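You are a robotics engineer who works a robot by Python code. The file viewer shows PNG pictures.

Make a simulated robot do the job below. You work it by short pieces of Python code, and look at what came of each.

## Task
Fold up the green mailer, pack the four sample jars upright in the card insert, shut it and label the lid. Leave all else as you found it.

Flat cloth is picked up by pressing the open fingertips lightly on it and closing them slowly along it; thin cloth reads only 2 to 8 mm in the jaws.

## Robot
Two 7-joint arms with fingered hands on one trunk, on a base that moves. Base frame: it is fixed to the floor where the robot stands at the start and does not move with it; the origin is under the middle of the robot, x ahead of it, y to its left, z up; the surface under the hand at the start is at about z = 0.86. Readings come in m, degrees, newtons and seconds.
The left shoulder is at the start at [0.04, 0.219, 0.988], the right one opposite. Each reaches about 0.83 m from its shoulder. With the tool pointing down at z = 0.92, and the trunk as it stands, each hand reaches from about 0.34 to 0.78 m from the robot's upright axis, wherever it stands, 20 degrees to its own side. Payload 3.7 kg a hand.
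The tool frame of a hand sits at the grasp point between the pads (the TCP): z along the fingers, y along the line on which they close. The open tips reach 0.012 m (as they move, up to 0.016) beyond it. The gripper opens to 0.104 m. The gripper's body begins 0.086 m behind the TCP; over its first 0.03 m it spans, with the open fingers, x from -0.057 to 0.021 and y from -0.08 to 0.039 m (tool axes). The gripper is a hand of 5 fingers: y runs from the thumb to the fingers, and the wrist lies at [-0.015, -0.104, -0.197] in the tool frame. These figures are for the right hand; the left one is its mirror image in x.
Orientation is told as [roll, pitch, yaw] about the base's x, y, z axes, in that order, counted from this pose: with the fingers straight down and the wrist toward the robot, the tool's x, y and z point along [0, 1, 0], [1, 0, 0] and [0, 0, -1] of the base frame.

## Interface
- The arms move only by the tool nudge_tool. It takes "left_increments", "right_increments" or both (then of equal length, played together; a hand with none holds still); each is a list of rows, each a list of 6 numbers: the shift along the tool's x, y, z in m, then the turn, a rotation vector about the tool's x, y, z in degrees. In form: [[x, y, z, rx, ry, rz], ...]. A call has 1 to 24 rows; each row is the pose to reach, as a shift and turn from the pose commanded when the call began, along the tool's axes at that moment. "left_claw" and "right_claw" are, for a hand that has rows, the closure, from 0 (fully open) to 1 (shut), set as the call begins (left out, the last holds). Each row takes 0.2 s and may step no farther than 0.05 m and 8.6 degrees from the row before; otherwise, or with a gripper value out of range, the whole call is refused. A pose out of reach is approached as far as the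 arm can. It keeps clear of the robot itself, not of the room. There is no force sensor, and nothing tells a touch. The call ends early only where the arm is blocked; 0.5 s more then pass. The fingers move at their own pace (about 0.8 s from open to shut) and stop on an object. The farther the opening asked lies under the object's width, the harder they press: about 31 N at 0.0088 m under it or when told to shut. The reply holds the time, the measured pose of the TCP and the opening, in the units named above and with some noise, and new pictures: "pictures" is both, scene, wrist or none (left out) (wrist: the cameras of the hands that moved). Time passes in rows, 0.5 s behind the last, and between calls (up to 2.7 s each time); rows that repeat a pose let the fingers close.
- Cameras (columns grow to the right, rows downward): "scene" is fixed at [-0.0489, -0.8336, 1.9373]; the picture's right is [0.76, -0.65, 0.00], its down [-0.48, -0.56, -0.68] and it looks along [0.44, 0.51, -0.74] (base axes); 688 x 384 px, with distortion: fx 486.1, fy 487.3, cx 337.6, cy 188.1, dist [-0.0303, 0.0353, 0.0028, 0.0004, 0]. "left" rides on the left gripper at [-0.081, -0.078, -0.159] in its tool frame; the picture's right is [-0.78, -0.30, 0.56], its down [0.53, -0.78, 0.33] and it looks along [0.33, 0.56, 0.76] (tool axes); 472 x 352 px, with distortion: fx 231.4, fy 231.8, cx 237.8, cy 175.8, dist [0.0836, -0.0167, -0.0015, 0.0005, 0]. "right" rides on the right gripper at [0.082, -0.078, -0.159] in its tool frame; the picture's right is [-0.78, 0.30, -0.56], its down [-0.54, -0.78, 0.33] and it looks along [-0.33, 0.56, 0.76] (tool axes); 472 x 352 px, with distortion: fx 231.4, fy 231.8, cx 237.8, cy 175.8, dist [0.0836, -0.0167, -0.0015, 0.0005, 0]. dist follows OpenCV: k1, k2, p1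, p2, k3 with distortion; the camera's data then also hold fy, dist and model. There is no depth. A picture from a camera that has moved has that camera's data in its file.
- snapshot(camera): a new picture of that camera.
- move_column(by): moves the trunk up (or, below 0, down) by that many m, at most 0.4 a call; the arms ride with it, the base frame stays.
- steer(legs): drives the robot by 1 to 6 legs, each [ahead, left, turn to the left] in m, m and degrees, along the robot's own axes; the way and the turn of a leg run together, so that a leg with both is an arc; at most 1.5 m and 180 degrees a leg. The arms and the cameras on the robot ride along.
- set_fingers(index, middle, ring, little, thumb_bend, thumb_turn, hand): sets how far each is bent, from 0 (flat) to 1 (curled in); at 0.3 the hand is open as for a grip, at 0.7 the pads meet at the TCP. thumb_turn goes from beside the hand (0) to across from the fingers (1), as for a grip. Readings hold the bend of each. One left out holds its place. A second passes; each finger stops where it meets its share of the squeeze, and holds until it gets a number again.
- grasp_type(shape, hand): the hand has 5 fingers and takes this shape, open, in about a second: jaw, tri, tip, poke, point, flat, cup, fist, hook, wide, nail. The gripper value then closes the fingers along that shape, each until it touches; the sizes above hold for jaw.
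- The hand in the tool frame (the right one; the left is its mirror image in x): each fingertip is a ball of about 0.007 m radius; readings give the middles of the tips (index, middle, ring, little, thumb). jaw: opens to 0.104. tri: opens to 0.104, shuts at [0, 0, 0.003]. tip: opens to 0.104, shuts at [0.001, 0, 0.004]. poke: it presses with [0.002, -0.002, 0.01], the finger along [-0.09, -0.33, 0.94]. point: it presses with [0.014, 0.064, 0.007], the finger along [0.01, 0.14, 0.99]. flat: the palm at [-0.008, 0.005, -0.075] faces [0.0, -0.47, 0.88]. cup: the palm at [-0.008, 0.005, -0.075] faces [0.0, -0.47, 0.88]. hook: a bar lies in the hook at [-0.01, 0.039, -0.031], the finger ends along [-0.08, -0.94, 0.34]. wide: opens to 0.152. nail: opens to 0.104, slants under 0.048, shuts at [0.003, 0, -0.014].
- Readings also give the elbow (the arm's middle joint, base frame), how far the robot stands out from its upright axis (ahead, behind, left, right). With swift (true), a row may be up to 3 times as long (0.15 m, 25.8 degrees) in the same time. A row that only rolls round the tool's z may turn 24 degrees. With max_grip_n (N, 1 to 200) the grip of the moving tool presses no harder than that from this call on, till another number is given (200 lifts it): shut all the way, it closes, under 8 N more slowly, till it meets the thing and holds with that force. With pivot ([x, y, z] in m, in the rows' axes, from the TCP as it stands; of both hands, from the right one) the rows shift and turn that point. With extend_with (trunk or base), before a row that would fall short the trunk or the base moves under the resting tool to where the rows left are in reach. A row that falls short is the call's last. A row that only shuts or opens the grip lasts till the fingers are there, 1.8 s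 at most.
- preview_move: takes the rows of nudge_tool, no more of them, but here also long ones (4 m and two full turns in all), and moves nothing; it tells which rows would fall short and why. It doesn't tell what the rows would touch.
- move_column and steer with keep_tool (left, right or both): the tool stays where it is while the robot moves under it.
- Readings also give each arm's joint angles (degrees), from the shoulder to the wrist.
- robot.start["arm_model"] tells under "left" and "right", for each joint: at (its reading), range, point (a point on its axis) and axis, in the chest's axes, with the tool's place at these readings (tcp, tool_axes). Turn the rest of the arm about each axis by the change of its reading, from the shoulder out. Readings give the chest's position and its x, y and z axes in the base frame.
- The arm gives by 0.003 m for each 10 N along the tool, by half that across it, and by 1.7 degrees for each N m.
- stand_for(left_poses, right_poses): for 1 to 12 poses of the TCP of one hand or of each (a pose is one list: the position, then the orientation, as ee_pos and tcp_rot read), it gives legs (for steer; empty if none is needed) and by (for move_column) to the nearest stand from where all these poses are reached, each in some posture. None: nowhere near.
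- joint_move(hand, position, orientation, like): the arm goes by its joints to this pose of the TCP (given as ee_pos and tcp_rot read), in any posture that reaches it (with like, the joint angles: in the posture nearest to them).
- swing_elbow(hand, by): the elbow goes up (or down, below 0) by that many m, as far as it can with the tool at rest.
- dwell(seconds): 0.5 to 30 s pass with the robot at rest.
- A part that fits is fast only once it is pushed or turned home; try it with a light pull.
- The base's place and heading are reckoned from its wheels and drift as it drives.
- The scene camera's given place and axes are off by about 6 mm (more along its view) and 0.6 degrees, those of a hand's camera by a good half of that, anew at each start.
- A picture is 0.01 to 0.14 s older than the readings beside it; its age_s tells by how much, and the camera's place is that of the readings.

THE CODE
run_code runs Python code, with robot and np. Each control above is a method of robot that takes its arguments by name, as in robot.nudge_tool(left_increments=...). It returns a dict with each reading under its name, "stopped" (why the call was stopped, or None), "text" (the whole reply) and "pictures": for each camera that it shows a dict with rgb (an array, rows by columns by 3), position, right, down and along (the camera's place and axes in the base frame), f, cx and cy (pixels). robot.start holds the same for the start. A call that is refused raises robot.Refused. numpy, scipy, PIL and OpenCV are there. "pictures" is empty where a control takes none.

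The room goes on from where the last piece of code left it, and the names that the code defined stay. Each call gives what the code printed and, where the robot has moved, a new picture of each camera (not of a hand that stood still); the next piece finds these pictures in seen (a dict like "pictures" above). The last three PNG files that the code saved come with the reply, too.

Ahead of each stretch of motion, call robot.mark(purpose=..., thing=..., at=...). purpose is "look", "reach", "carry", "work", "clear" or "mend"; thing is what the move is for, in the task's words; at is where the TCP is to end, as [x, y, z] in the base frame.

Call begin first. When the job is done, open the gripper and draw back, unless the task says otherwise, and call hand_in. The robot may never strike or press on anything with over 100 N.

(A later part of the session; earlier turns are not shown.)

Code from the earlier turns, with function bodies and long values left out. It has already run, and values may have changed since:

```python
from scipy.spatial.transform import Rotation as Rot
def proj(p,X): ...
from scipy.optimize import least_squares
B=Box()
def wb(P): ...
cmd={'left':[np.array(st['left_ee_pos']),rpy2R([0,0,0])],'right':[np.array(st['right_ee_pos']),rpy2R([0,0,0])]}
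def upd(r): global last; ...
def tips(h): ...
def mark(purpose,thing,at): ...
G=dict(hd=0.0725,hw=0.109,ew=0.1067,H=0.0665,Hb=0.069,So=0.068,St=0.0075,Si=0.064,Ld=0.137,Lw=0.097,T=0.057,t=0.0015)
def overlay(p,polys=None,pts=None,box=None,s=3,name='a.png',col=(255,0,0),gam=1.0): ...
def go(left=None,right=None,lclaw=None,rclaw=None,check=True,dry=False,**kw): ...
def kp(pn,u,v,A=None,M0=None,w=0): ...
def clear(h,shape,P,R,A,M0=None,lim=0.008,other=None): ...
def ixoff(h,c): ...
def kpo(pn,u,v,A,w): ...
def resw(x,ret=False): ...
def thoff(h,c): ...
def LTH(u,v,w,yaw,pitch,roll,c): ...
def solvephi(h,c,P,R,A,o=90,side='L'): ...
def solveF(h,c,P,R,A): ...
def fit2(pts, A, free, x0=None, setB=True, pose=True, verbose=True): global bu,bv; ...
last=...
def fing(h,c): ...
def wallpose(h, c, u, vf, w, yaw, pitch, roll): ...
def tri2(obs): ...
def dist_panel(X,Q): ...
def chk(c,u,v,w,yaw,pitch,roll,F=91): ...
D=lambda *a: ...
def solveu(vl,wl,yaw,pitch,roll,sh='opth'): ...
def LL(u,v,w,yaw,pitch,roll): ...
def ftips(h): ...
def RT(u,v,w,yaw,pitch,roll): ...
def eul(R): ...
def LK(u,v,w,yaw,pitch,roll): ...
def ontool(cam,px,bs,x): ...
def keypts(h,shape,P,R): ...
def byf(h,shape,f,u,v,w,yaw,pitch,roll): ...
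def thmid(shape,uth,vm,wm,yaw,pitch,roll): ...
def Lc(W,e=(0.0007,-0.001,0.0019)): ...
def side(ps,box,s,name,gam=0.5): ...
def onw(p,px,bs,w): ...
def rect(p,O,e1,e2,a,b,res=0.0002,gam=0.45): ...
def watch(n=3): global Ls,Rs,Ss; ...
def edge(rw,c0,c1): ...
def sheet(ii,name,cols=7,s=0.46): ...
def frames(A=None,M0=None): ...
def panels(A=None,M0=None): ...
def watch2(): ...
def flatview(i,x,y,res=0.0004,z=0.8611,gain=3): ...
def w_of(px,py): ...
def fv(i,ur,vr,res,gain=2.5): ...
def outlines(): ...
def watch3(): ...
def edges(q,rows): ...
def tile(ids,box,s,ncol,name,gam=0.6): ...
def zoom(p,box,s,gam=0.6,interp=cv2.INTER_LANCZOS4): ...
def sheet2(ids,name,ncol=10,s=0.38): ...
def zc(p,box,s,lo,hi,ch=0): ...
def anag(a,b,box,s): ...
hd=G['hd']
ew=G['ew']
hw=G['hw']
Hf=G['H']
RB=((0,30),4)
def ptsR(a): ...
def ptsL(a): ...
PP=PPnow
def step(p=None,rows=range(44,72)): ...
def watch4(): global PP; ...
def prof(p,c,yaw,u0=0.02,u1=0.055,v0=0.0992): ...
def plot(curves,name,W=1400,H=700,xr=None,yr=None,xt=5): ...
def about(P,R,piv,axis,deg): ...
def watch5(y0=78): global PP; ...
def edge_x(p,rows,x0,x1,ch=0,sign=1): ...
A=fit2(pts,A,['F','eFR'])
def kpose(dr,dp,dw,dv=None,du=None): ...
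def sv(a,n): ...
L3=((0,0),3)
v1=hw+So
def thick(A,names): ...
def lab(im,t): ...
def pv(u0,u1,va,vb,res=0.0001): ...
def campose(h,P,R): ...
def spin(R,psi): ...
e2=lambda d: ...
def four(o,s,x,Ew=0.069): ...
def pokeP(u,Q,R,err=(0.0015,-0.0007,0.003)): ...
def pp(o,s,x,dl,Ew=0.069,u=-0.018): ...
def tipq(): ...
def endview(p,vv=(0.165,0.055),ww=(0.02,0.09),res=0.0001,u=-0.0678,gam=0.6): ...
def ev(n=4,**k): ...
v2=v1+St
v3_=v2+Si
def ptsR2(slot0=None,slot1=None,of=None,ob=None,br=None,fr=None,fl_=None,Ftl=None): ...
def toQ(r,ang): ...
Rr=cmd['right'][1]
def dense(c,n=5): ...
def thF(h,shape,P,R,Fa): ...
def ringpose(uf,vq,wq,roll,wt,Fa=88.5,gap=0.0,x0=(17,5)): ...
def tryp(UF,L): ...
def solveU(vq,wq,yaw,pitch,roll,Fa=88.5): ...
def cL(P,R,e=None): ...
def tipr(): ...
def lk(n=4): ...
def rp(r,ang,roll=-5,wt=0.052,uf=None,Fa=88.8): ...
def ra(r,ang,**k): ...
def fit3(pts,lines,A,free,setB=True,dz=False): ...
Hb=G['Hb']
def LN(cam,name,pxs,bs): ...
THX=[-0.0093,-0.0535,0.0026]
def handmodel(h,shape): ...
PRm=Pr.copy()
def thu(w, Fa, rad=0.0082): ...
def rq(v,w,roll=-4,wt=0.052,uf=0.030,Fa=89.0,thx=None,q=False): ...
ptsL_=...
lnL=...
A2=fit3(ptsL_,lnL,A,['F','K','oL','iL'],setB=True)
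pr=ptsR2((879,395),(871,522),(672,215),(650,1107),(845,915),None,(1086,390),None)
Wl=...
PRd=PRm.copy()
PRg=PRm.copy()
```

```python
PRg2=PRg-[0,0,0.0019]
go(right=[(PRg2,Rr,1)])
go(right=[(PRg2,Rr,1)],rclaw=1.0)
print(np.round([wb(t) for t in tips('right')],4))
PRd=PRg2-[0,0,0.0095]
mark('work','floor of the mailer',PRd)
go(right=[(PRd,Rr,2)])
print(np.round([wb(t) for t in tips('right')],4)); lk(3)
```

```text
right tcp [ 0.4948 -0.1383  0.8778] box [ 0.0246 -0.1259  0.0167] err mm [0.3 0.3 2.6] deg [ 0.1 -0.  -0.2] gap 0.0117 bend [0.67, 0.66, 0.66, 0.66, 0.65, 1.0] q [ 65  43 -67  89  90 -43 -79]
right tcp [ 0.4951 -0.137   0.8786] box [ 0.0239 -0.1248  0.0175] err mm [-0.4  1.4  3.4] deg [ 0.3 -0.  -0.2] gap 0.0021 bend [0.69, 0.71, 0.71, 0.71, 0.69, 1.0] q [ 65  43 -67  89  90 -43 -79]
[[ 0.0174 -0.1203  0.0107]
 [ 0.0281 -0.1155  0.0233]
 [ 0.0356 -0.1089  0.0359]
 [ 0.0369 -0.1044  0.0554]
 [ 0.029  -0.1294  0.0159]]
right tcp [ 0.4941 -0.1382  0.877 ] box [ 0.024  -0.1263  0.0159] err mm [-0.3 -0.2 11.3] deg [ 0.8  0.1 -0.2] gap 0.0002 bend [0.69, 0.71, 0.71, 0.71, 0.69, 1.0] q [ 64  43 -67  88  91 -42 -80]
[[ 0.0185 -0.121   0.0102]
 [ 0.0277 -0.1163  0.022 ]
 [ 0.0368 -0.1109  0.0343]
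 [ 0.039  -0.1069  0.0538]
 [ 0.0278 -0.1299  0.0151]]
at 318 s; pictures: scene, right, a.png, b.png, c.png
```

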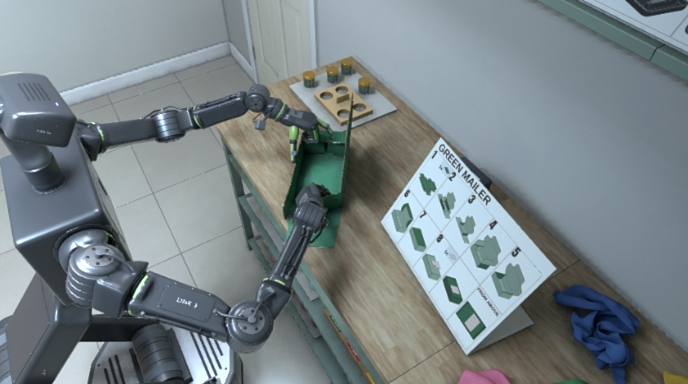

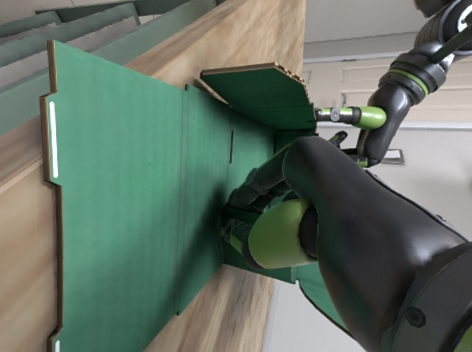

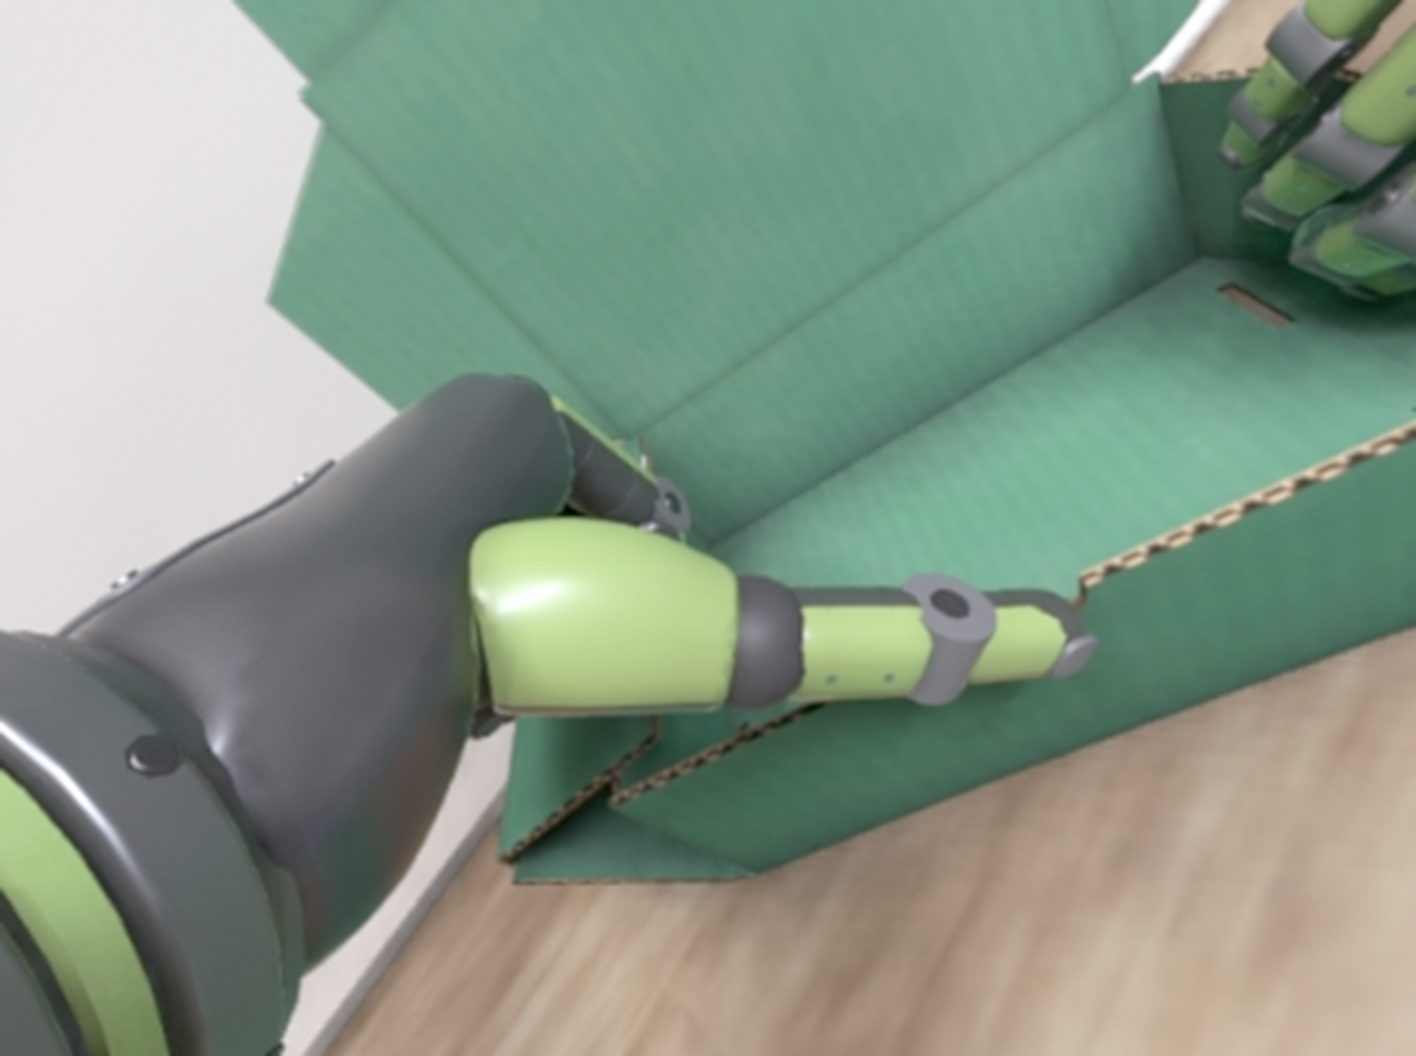

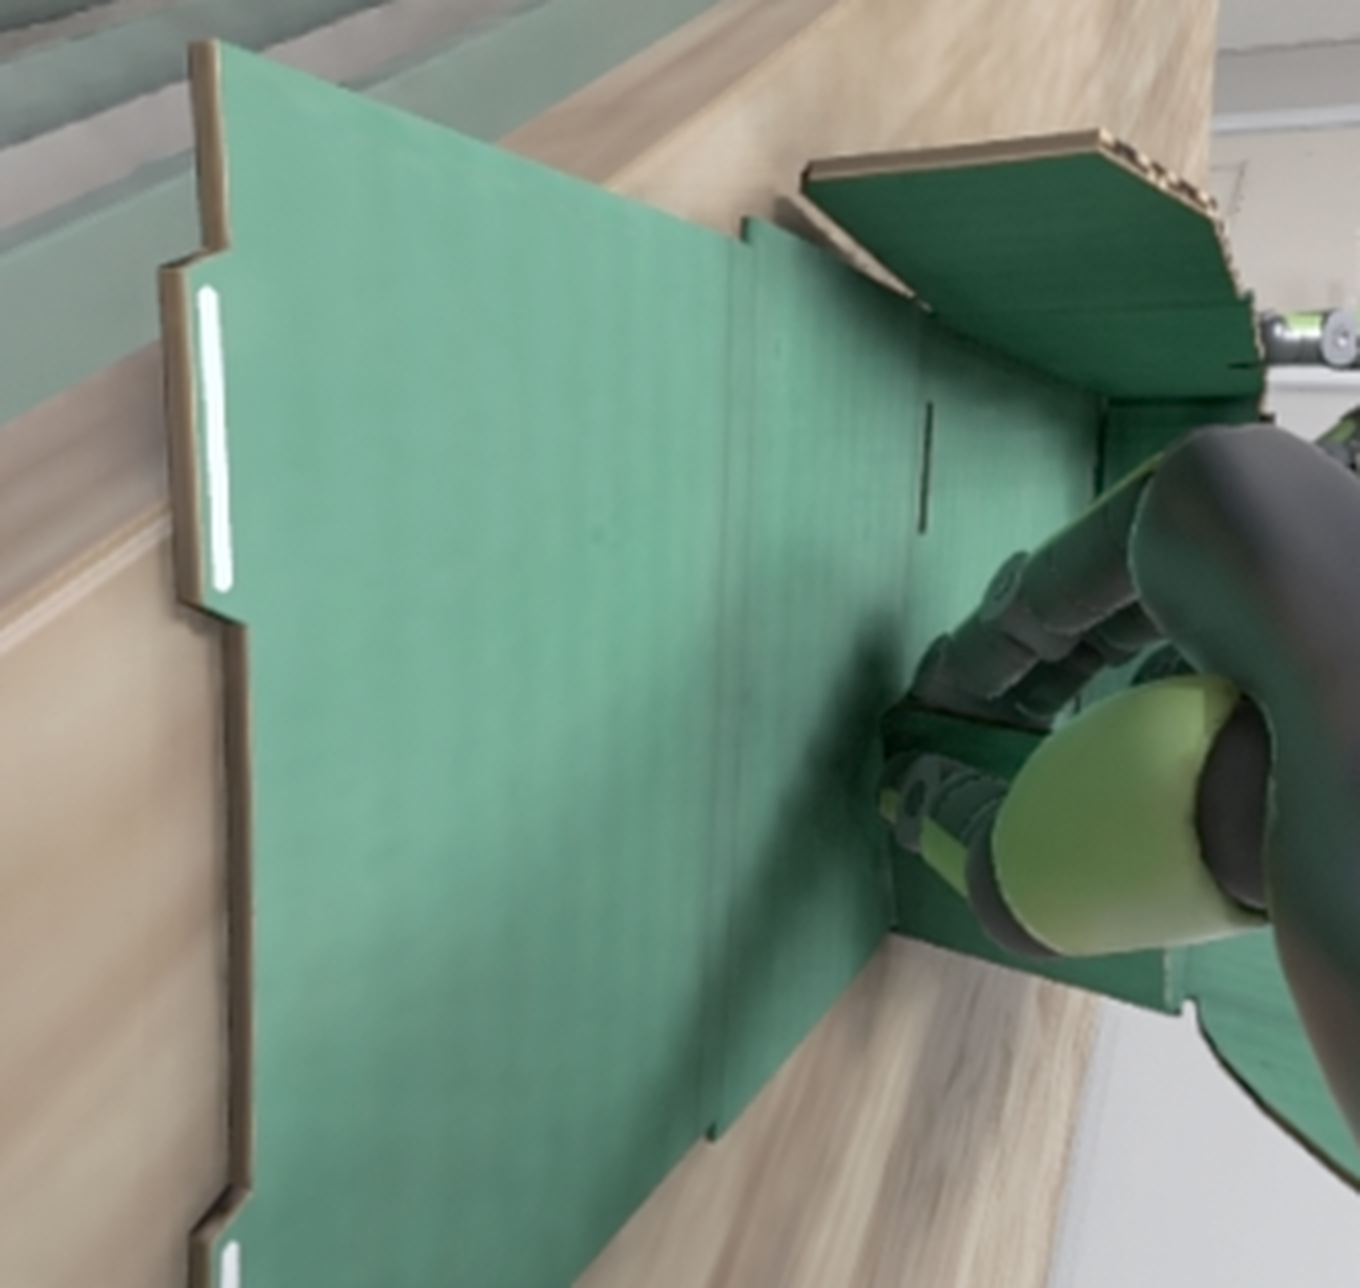

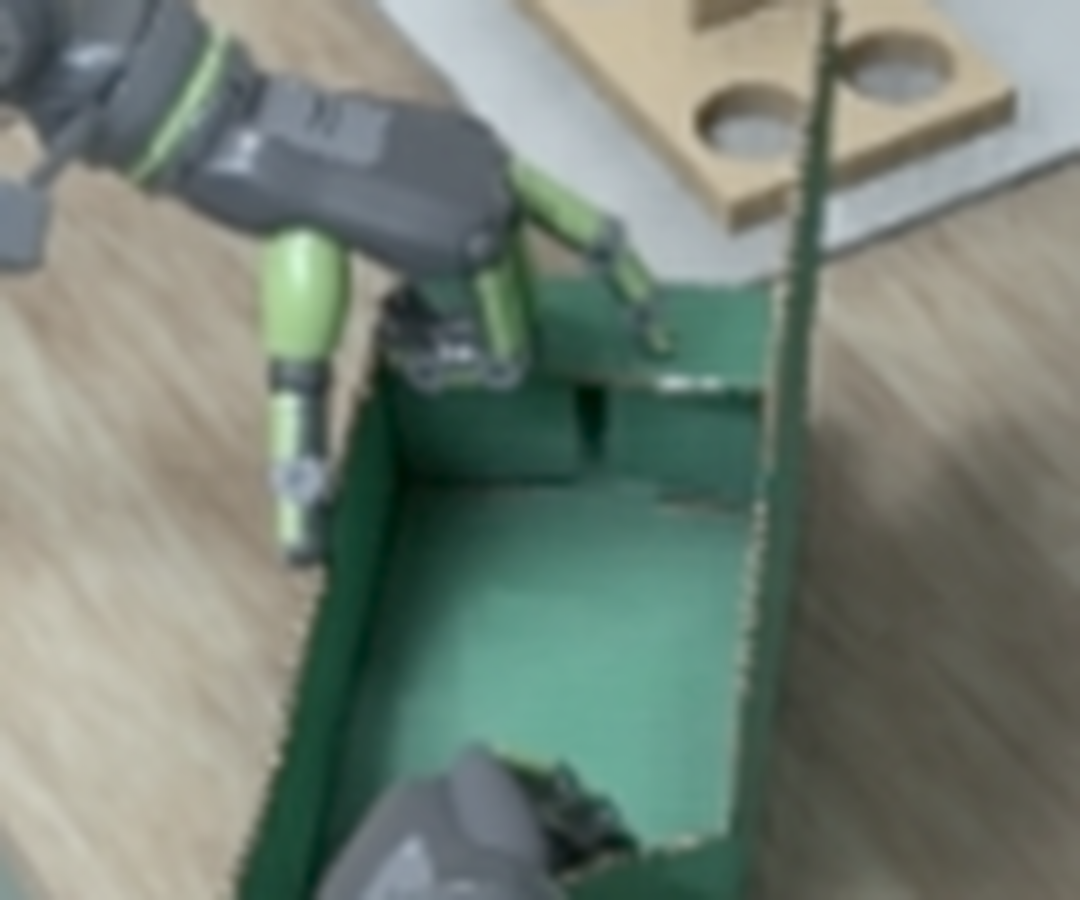

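```python
def fit4(pts,lines,A,free):
    z=B.c[2]; A2=fit3(pts,lines,A,free,setB=True,dz=True); B.c[2]=z; return A2
sv(zoom(PP['left'],(340,0,472,130),8,0.6),'a.png')
ptsL_=[('left','base',0.053,-0.1012,0,(1226,287),L3),('left','base',0.023,-0.1012,0,(1286,323),L3),
('left','F',-hd-Hf,-0.011,-0.0015,(1083,578),L3),('left','F',-hd-Hf,ew,-0.0015,(612,801),L3),('left','oL',-0.0722,v1,-0.0015,(515,882),L3),('left','oL',-0.0722,hw,-0.0015,(752,876),L3),('left','iL',-0.0678,v2,-0.003,(502,859),L3),('left','K',hd+Hb,-ew,0,(1158,73),L3),('left','lid',hd+Hb+G['Ld'],0.0965,0,(302,96),L3)]
lnL=[LN('left','Kbot',[(720,540),(950,405),(1190,262)],L3),LN('left','Ktop',[(660,424),(900,258),(1120,94)],L3),LN('left','Fbot_out',[(800,860),(1100,742),(1400,633)],L3),LN('left','Ftop',[(700,762),(1400,432)],L3)]
A.update(fit4(ptsL_,lnL,A,['F','K','oL','iL','lid']))
pr=ptsR2((930,402),(921,532),(752,217),(714,1137),(893,932),None,None,None)+[('right','K',hd+Hb,-ew,-0.003,(1178,1013),RB)]
_=fit3(pr,[],A,['K'],setB=False,dz=True)
```

```text
d [ 1.1 -0.8] -0.5 dz 0.7 {'F': 87.2, 'K': 89.6, 'oL': 48.8, 'iL': -19.2, 'lid': -4.7} res [2.6 0.4 0.4 1.5 0.6 0.8 0.  0.3 1.2] [ 0.7  0.3  0.5 -0.8 -0.7  1.3 -0.1  0.1 -0.1 -0.7  0.6] B [ 0.5703 -0.0346  0.8618] -47.0
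d [ 0.2 -1.8] 0.14 dz 0.0 {'K': 88.3} res [1.2 0.3 0.3 0.9 2.6 0.1] [] B [ 0.5705 -0.0364  0.8611] -46.86
at 318 s; pictures: a.png
```

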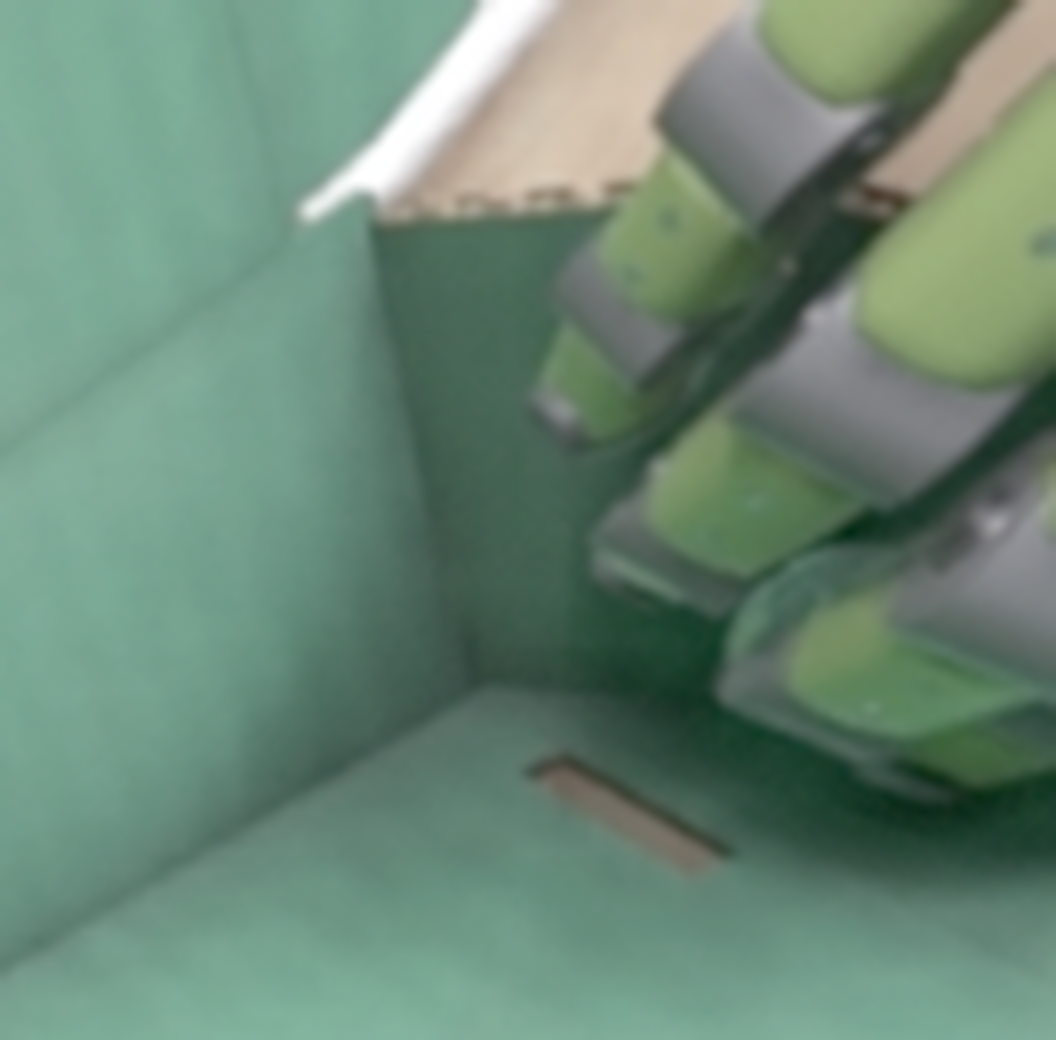

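```python
A.update(F=74,oL=50,sL=52,iL=51,K=89,lid=-3)
T4=('tri',0.4)
def thtip(shape): return handmodel('left',shape)['thumb'][-1,:3]
def tq(f,v,w,yaw,roll,wt,Fa=None,uth=None,shape=None,q=False,comp=True,gap=0.0):
    # finger f at (v,w); thumb tip at height wt; thumb touching F at angle Fa (or thumb tip at u=uth)
    shape=shape or T4; TX=thtip(shape)
    def mk(p,u): return byf('left',shape,f,u,v,w,yaw,p,roll)
    s_=least_squares(lambda p:[(wb(mk(p[0],0)[0]+mk(p[0],0)[1]@TX)[2]-wt)*1000],[0.0]); p=s_.x[0]; assert abs(s_.fun[0])<0.3
    P,R=mk(p,0); t=wb(P+R@TX)
    if uth is not None: u=uth-t[0]
    else:
        u=-0.125-t[0]
        for _ in range(8): P,R=mk(p,u); u+=(thF('left',shape,P,R,Fa)[0]-gap)*(0.95 if _<7 else 1)
    P,R=mk(p,u); k=keypts('left',shape,P,R)
    if not q: print('pitch %.1f'%p,'th',np.round(k['th'],3),'ix',np.round(k['ix'],4),'mid',np.round(k['mid'],4),'' if Fa is None else 'contact w %.3f'%thF('left',shape,P,R,Fa)[1][2])
    return cL(P,R) if comp else (P,R)
Pa,Ra=tq('index',0.172,0.046,40,-12,0.050,uth=-0.103)
Ph=Pa+D(-0.005,0.004,0.065)
Wl=[(cmd['left'][0]+D(-0.010,0.003,0.030),cmd['left'][1],1),(Ph+D(0.003,-0.025,0),Rot.from_matrix([cmd['left'][1],Ra]).mean([0.4,0.6]).as_matrix()),(Ph,Ra)]
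go(left=Wl,dry=True)
print(np.round(wb(Ph),3),clear('left',('tri',0.0),Ph,Ra,A,lim=0.02))
```

```text
pitch -3.5 th [-0.103  0.129  0.05 ] ix [-0.0391  0.172   0.046 ] mid [-0.05    0.1846  0.0425] 
8 rows every row is in reach
left fingertips at the last pose, as now bent (base frame): [[0.624, 0.138, 1.026], [0.626, 0.152, 1.023], [0.696, 0.151, 0.968], [0.627, 0.178, 1.028], [0.582, 0.069, 1.013]]
[-0.081  0.159  0.113] []
at 318 s; pictures: scene
```

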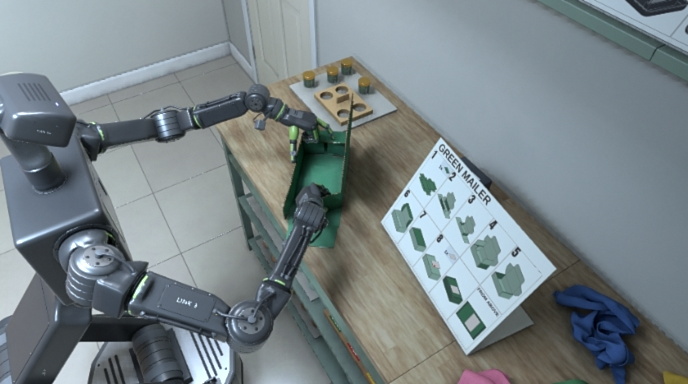

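```python
import time, inspect
print(B, A)
print(Wl)
lk(1)
```

```text
<Box object at 0x7fa8924fd160> {'F': 74, 'K': 89, 'eFL': np.float64(86.31417073168576), 'eFR': np.float64(-5.64240693131461), 'eKL': np.float64(87.54833366809406), 'eKR': 61, 'oL': 50, 'sL': 52, 'iL': 51, 'oR': 0, 'sR': 0, 'iR': 0, 'lid': -3, 'fL': -12, 'fR': 0, 'tuck': 0}
[(array([0.59766887, 0.05371447, 0.94280289]), array([[ 0.71994238,  0.67809188,  0.14789987],
       [ 0.69079551, -0.67956126, -0.24697786],
       [-0.06696665,  0.2799784 , -0.95766777]]), 1), (array([0.61557441, 0.11371083, 0.97443534]), array([[ 0.37577364,  0.92664675,  0.01095303],
       [ 0.90882612, -0.36618467, -0.19985965],
       [-0.18118847,  0.08505639, -0.97976331]])), (array([0.63181187, 0.13295518, 0.97443534]), array([[ 0.10645658,  0.99065823, -0.08522483],
       [ 0.97242184, -0.12161742, -0.19900999],
       [-0.20751571, -0.06168857, -0.97628467]]))]
at 318 s; pictures: a.png, b.png, c.png
```

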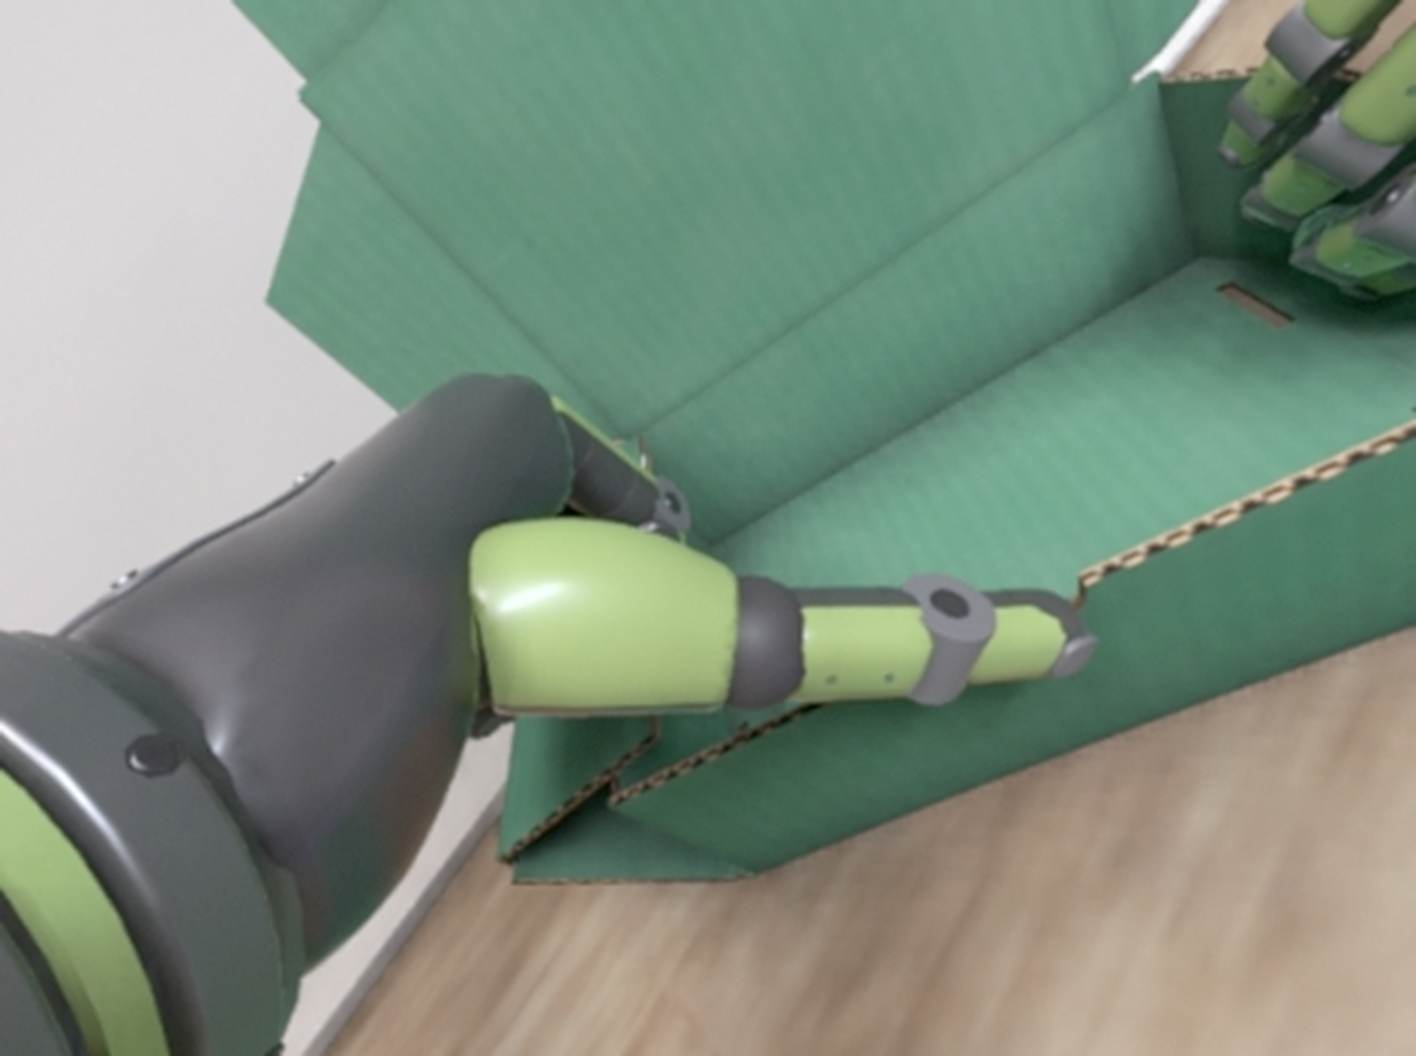

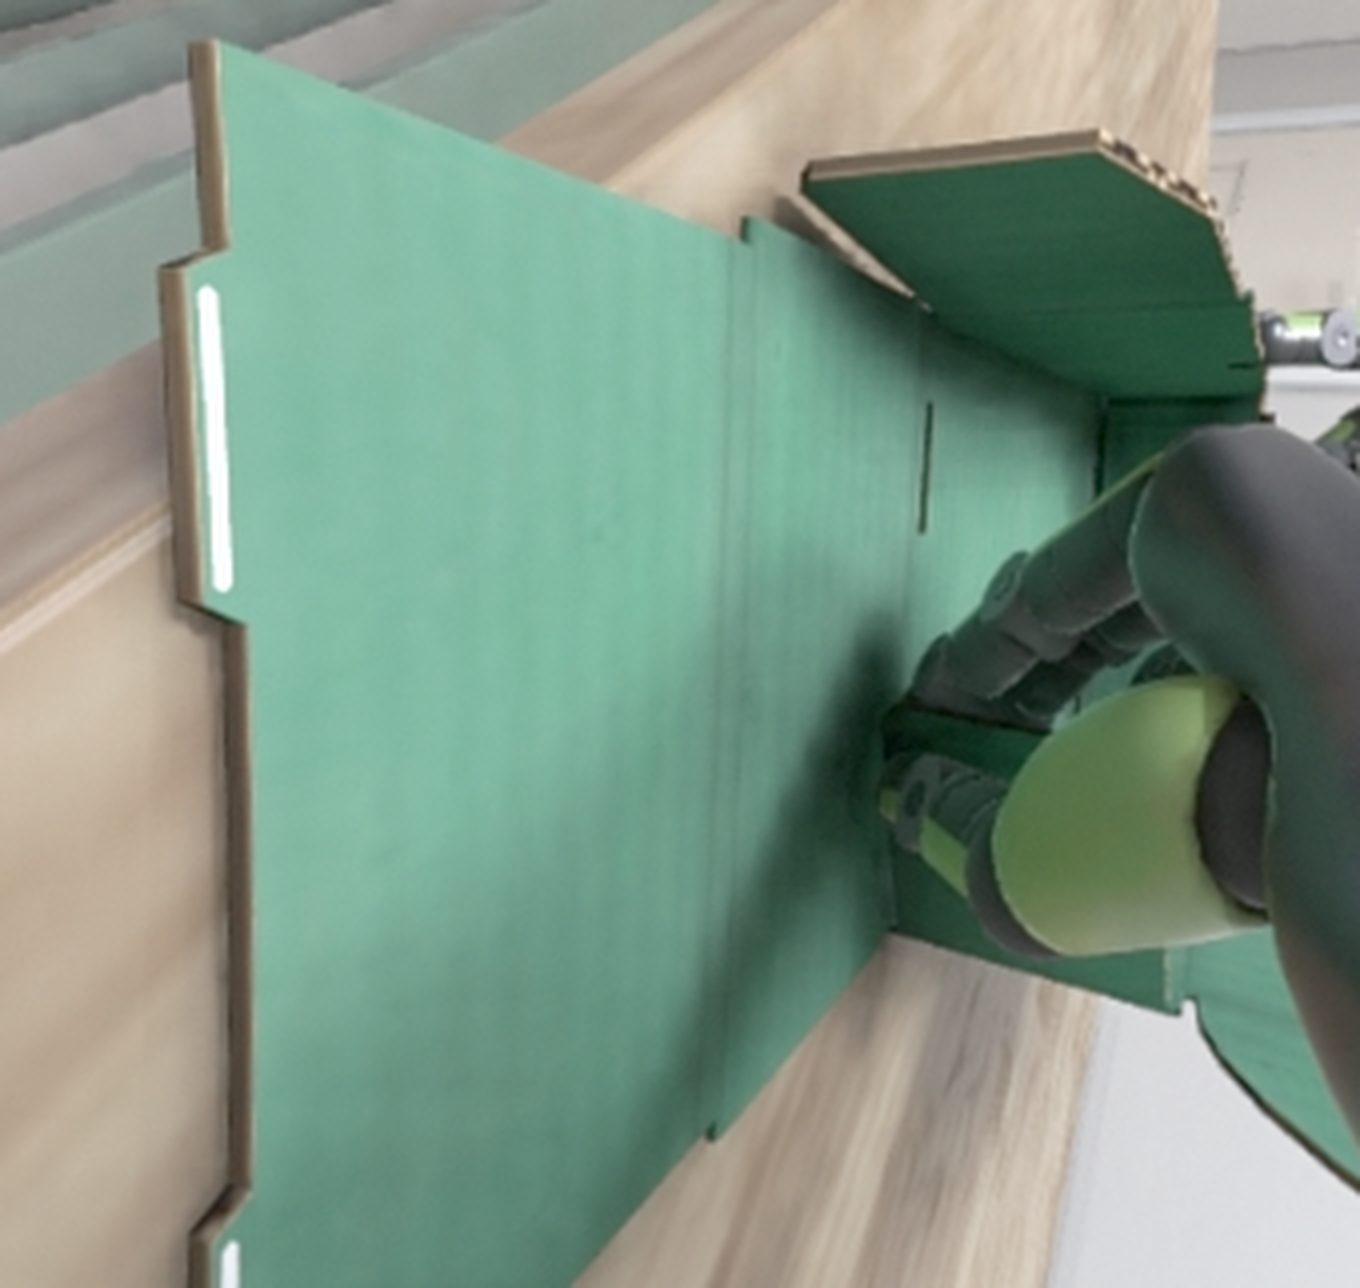

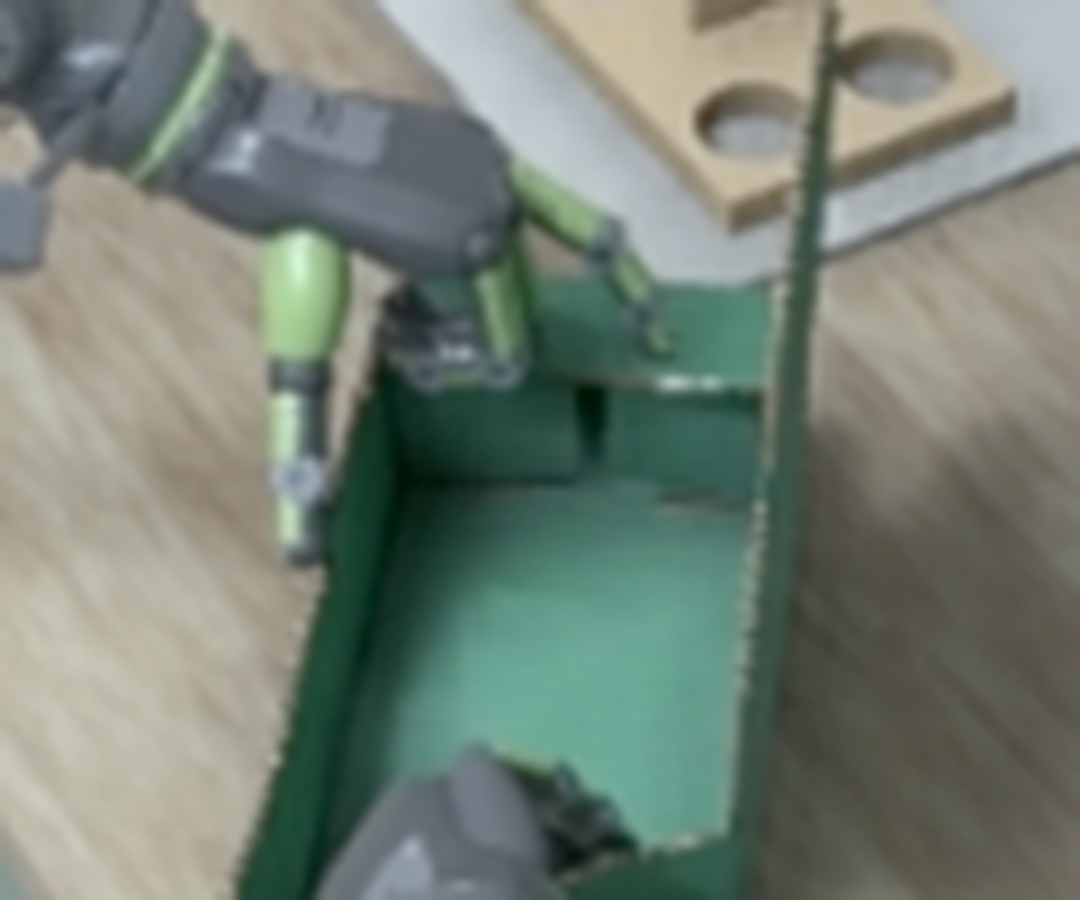

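```python
print(wb(Ph), eul(Ra), wb(Pa))
mark('reach','left side wall of the green mailer',Pa)
go(left=Wl)
r=upd(robot.grasp_type(shape='tri',hand='left')); print(r['text'][:900])
lk(2)
```

```text
[-0.08059634  0.15931782  0.11333534] [ 40.   -3.5 -12. ] [-0.07559634  0.15531782  0.04833534]
left tcp [0.6313 0.1314 0.9758] box [-0.0798  0.1579  0.1147] err mm [ 0.8 -1.4  1.4] deg [-0.1 -0.2 -0.2] gap 0.066 bend [0.95, 0.95, 0.3, 0.95, 0.33, 0.49] q [ 76  19 -43  56  47 -80  30]
clock: 322.0
left_ee_pos: [0.6313, 0.1313, 0.9758]
left_tcp_rot: [-12.2, 3.4, -7.2]
left_finger_gap: 0.0938
left_shape: tri
left_bend: [0.33, 0.35, 0.94, 0.96, 0.34, 0.95]
left_fingertips: [[-0.0082, 0.0556, 0.0042], [0.0095, 0.0526, 0.0047], [0.0252, -0.0071, -0.053], [0.0362, -0.0089, -0.061], [-0.0066, -0.06, 0.0017]]
left_joint angles: [76.4, 18.6, -43.1, 56.1, 47.1, -79.8, 29.8]
left_elbow: [0.3144, 0.3372, 1.0604]
right_ee_pos: [0.4941, -0.1383, 0.8767]
right_tcp_rot: [-42.5, -0.7, 88.0]
right_finger_gap: 0.0002
right_shape: jaw
right_bend: [0.69, 0.71, 0.71, 0.71, 0.7, 1.0]
right_fingertips: [[0.0041, 0.0076, 0.0041], [-0.0099, 0.004, 0.0027], [-0.0271, 0.0023, -0.0001], [-0.0435, 0.0038, -0.0115], [0.0004, -0.0052, 0.0007]]
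right_joint angles: [63.9, 43.4, -66.7, 88.4, 90.7, -42.2, -80.3]
right_elbow: [0.1069, -0.3698, 1.0207]
trunk travel left (down, up): [-0.355, 0.116]
robot x
at 322 s; pictures: scene, left, a.png, b.png, c.png
```

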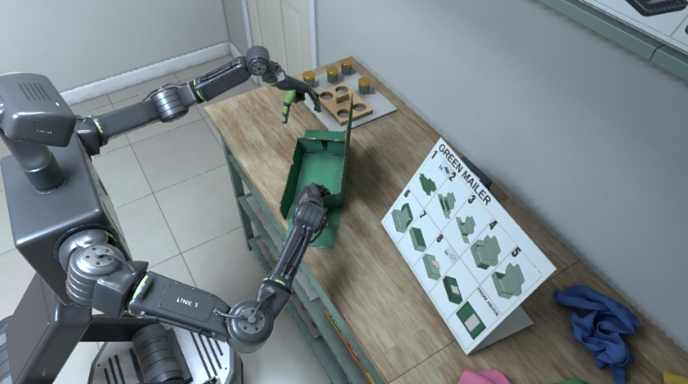

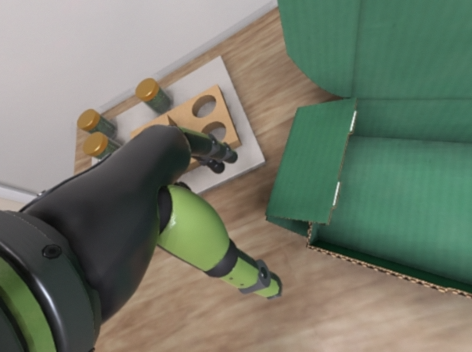

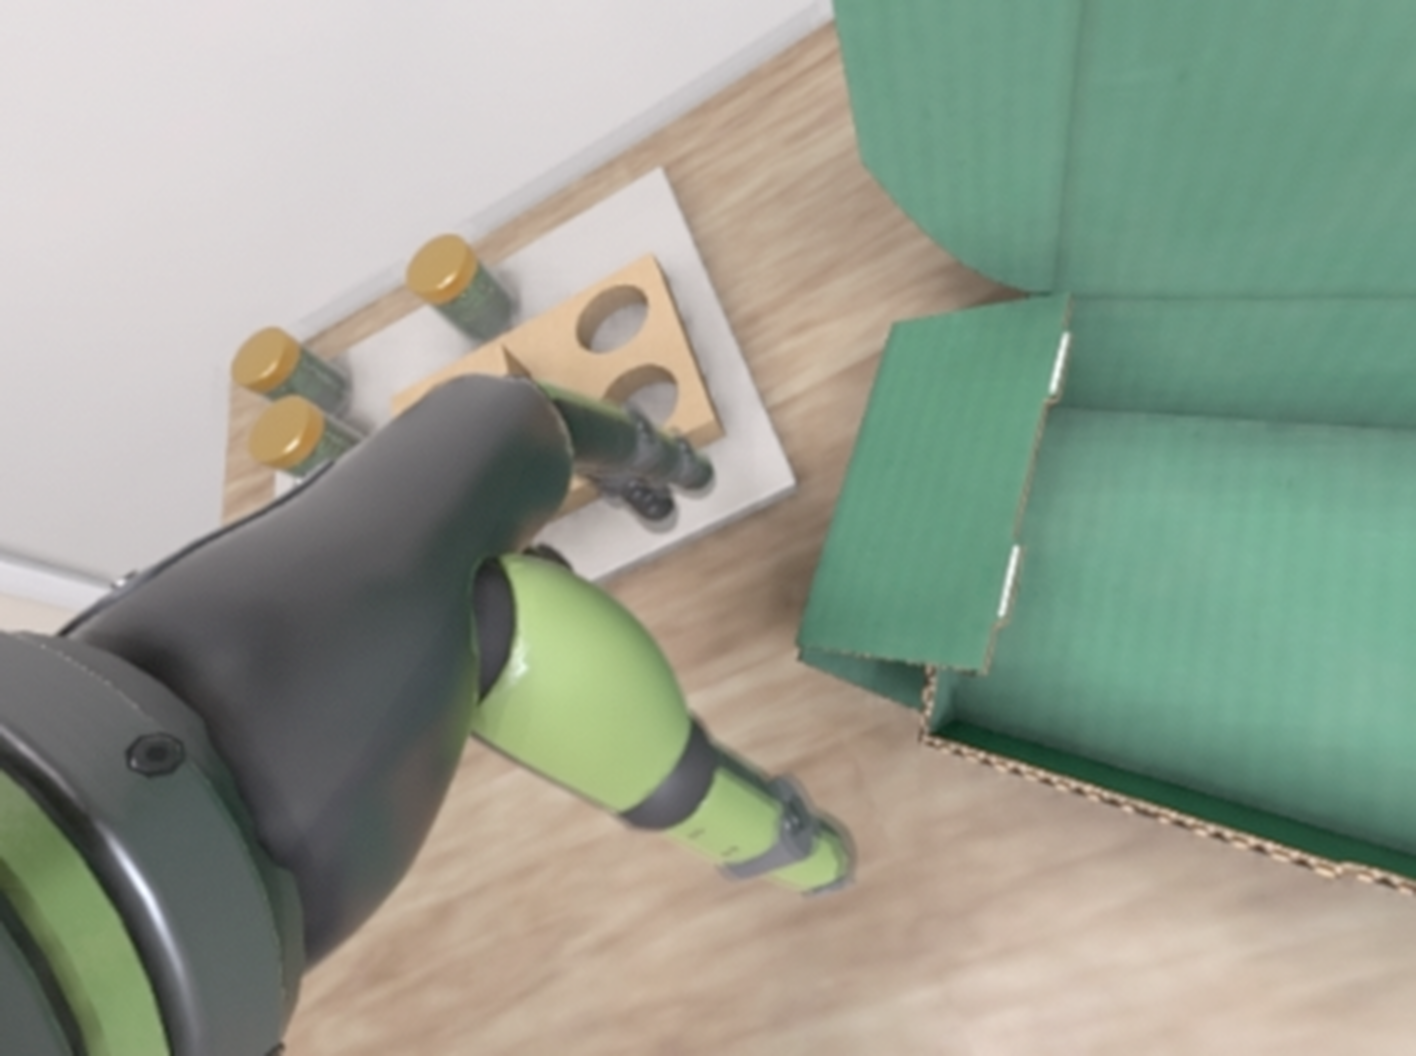

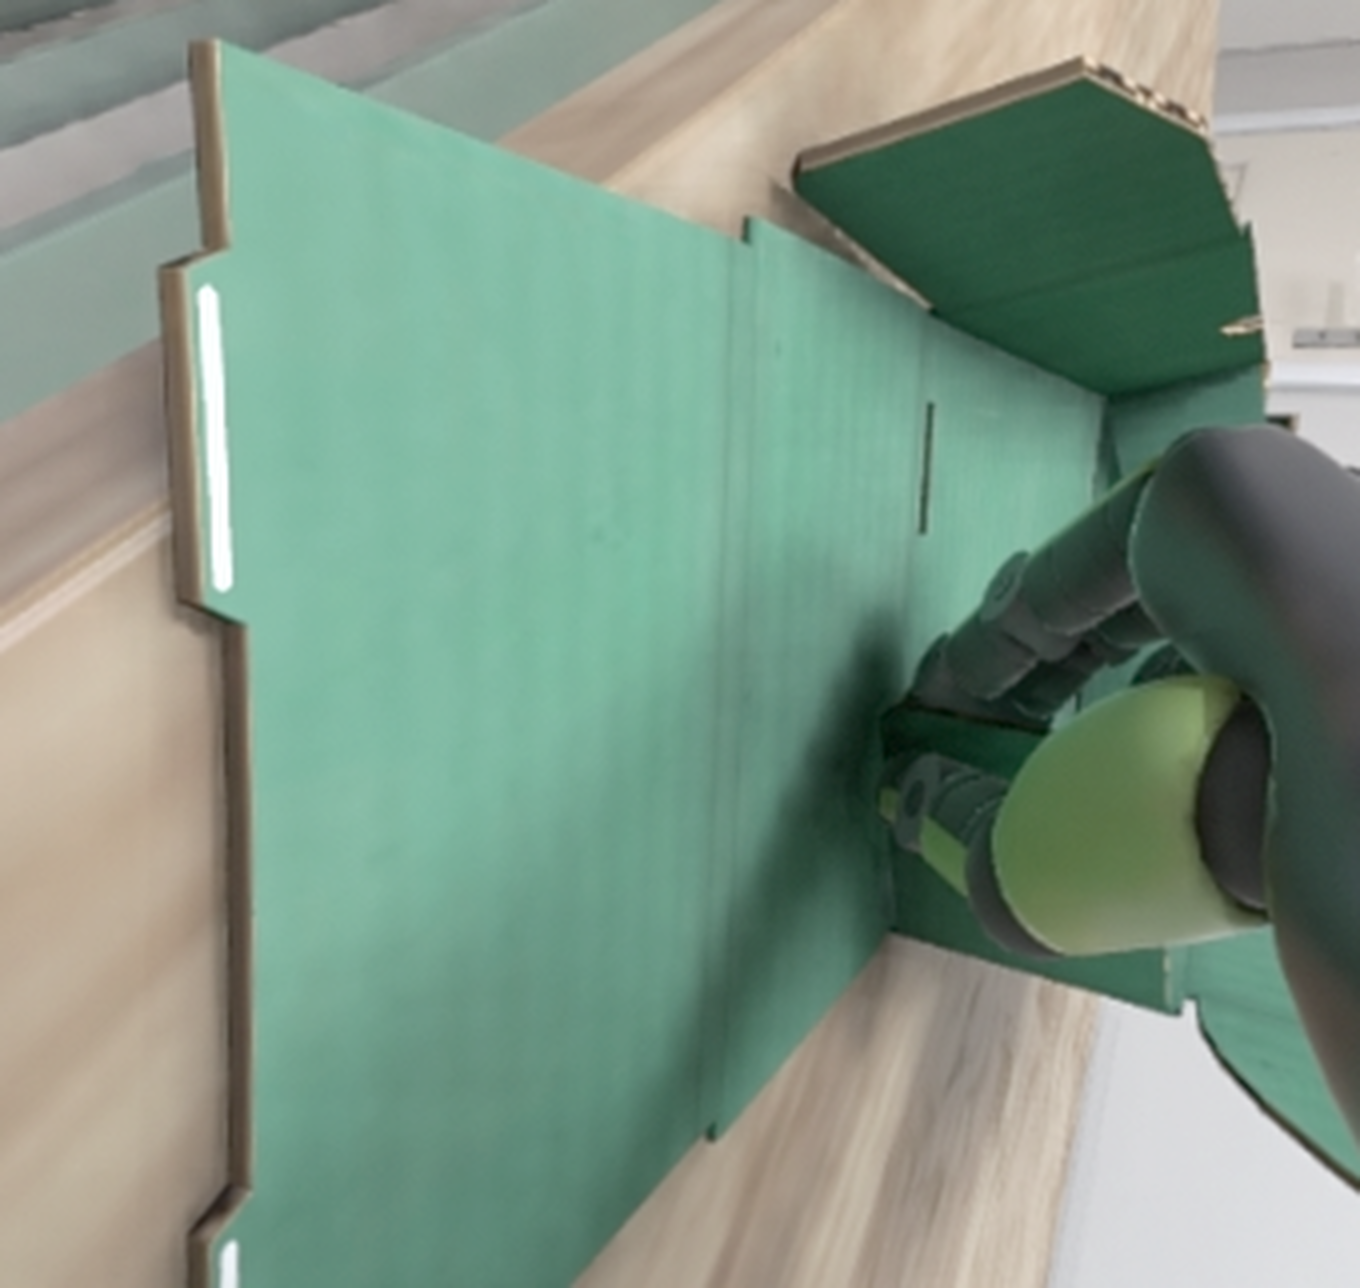

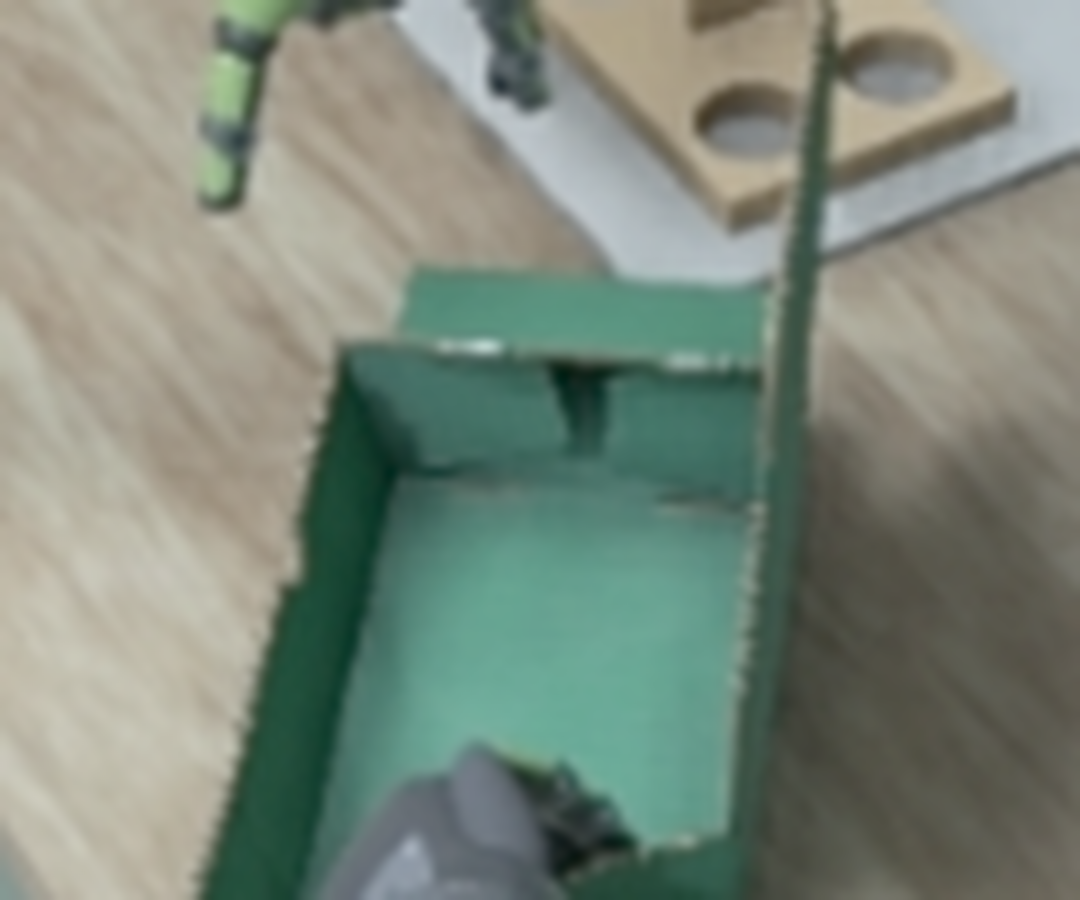

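```python
print(L3,RB)
pts=[('left','oL',-0.0722,v1,-0.003,(799,657),L3),
     ('left','iL',-0.0652,v3_,-0.003,(984,671),L3),
     ('left','iL',0.0652,v3_,-0.003,(1065,292),L3),
     ('left','iL',0.0678,v2,-0.003,(893,324),L3),
     ('left','iL',-0.0678,v2,-0.003,(801,645),L3)]
lines=[LN('left','Kbot',[(1100,411),(1400,429)],L3),LN('left','Ktop',[(1100,298),(1400,297)],L3),LN('left','Ftop',[(950,745),(1300,862)],L3),LN('left','Fbot_in',[(1000,736),(1380,845)],L3)]
c0,y0=B.c.copy(),B.yaw
A2=fit4(pts,lines,A,['F','K','oL','iL'])
overlay(PP['left'],thick(A2,['base','F','K','oL','sL','iL','eFL','lid']),box=(220,40,472,330),s=5,name='a.png',gam=0.7)
print(B.c,B.yaw); c1,y1=B.c.copy(),B.yaw
B.c,B.yaw=c0,y0
```

```text
((0, 0), 3) ((0, 30), 4)
d [-0.4  0.6] 0.15 dz 0.4 {'F': 75.9, 'K': 87.7, 'oL': 47.0, 'iL': 60.6} res [1.6 0.4 1.4 0.6 0.8] [ 0.1  0.3  0.1 -0.2  0.8 -0.8 -1.6 -0.8] B [ 0.5698 -0.0341  0.8615] -46.85
[ 0.56984693 -0.03405378  0.8611    ] -46.8505973882625
at 322 s; pictures: a.png
```

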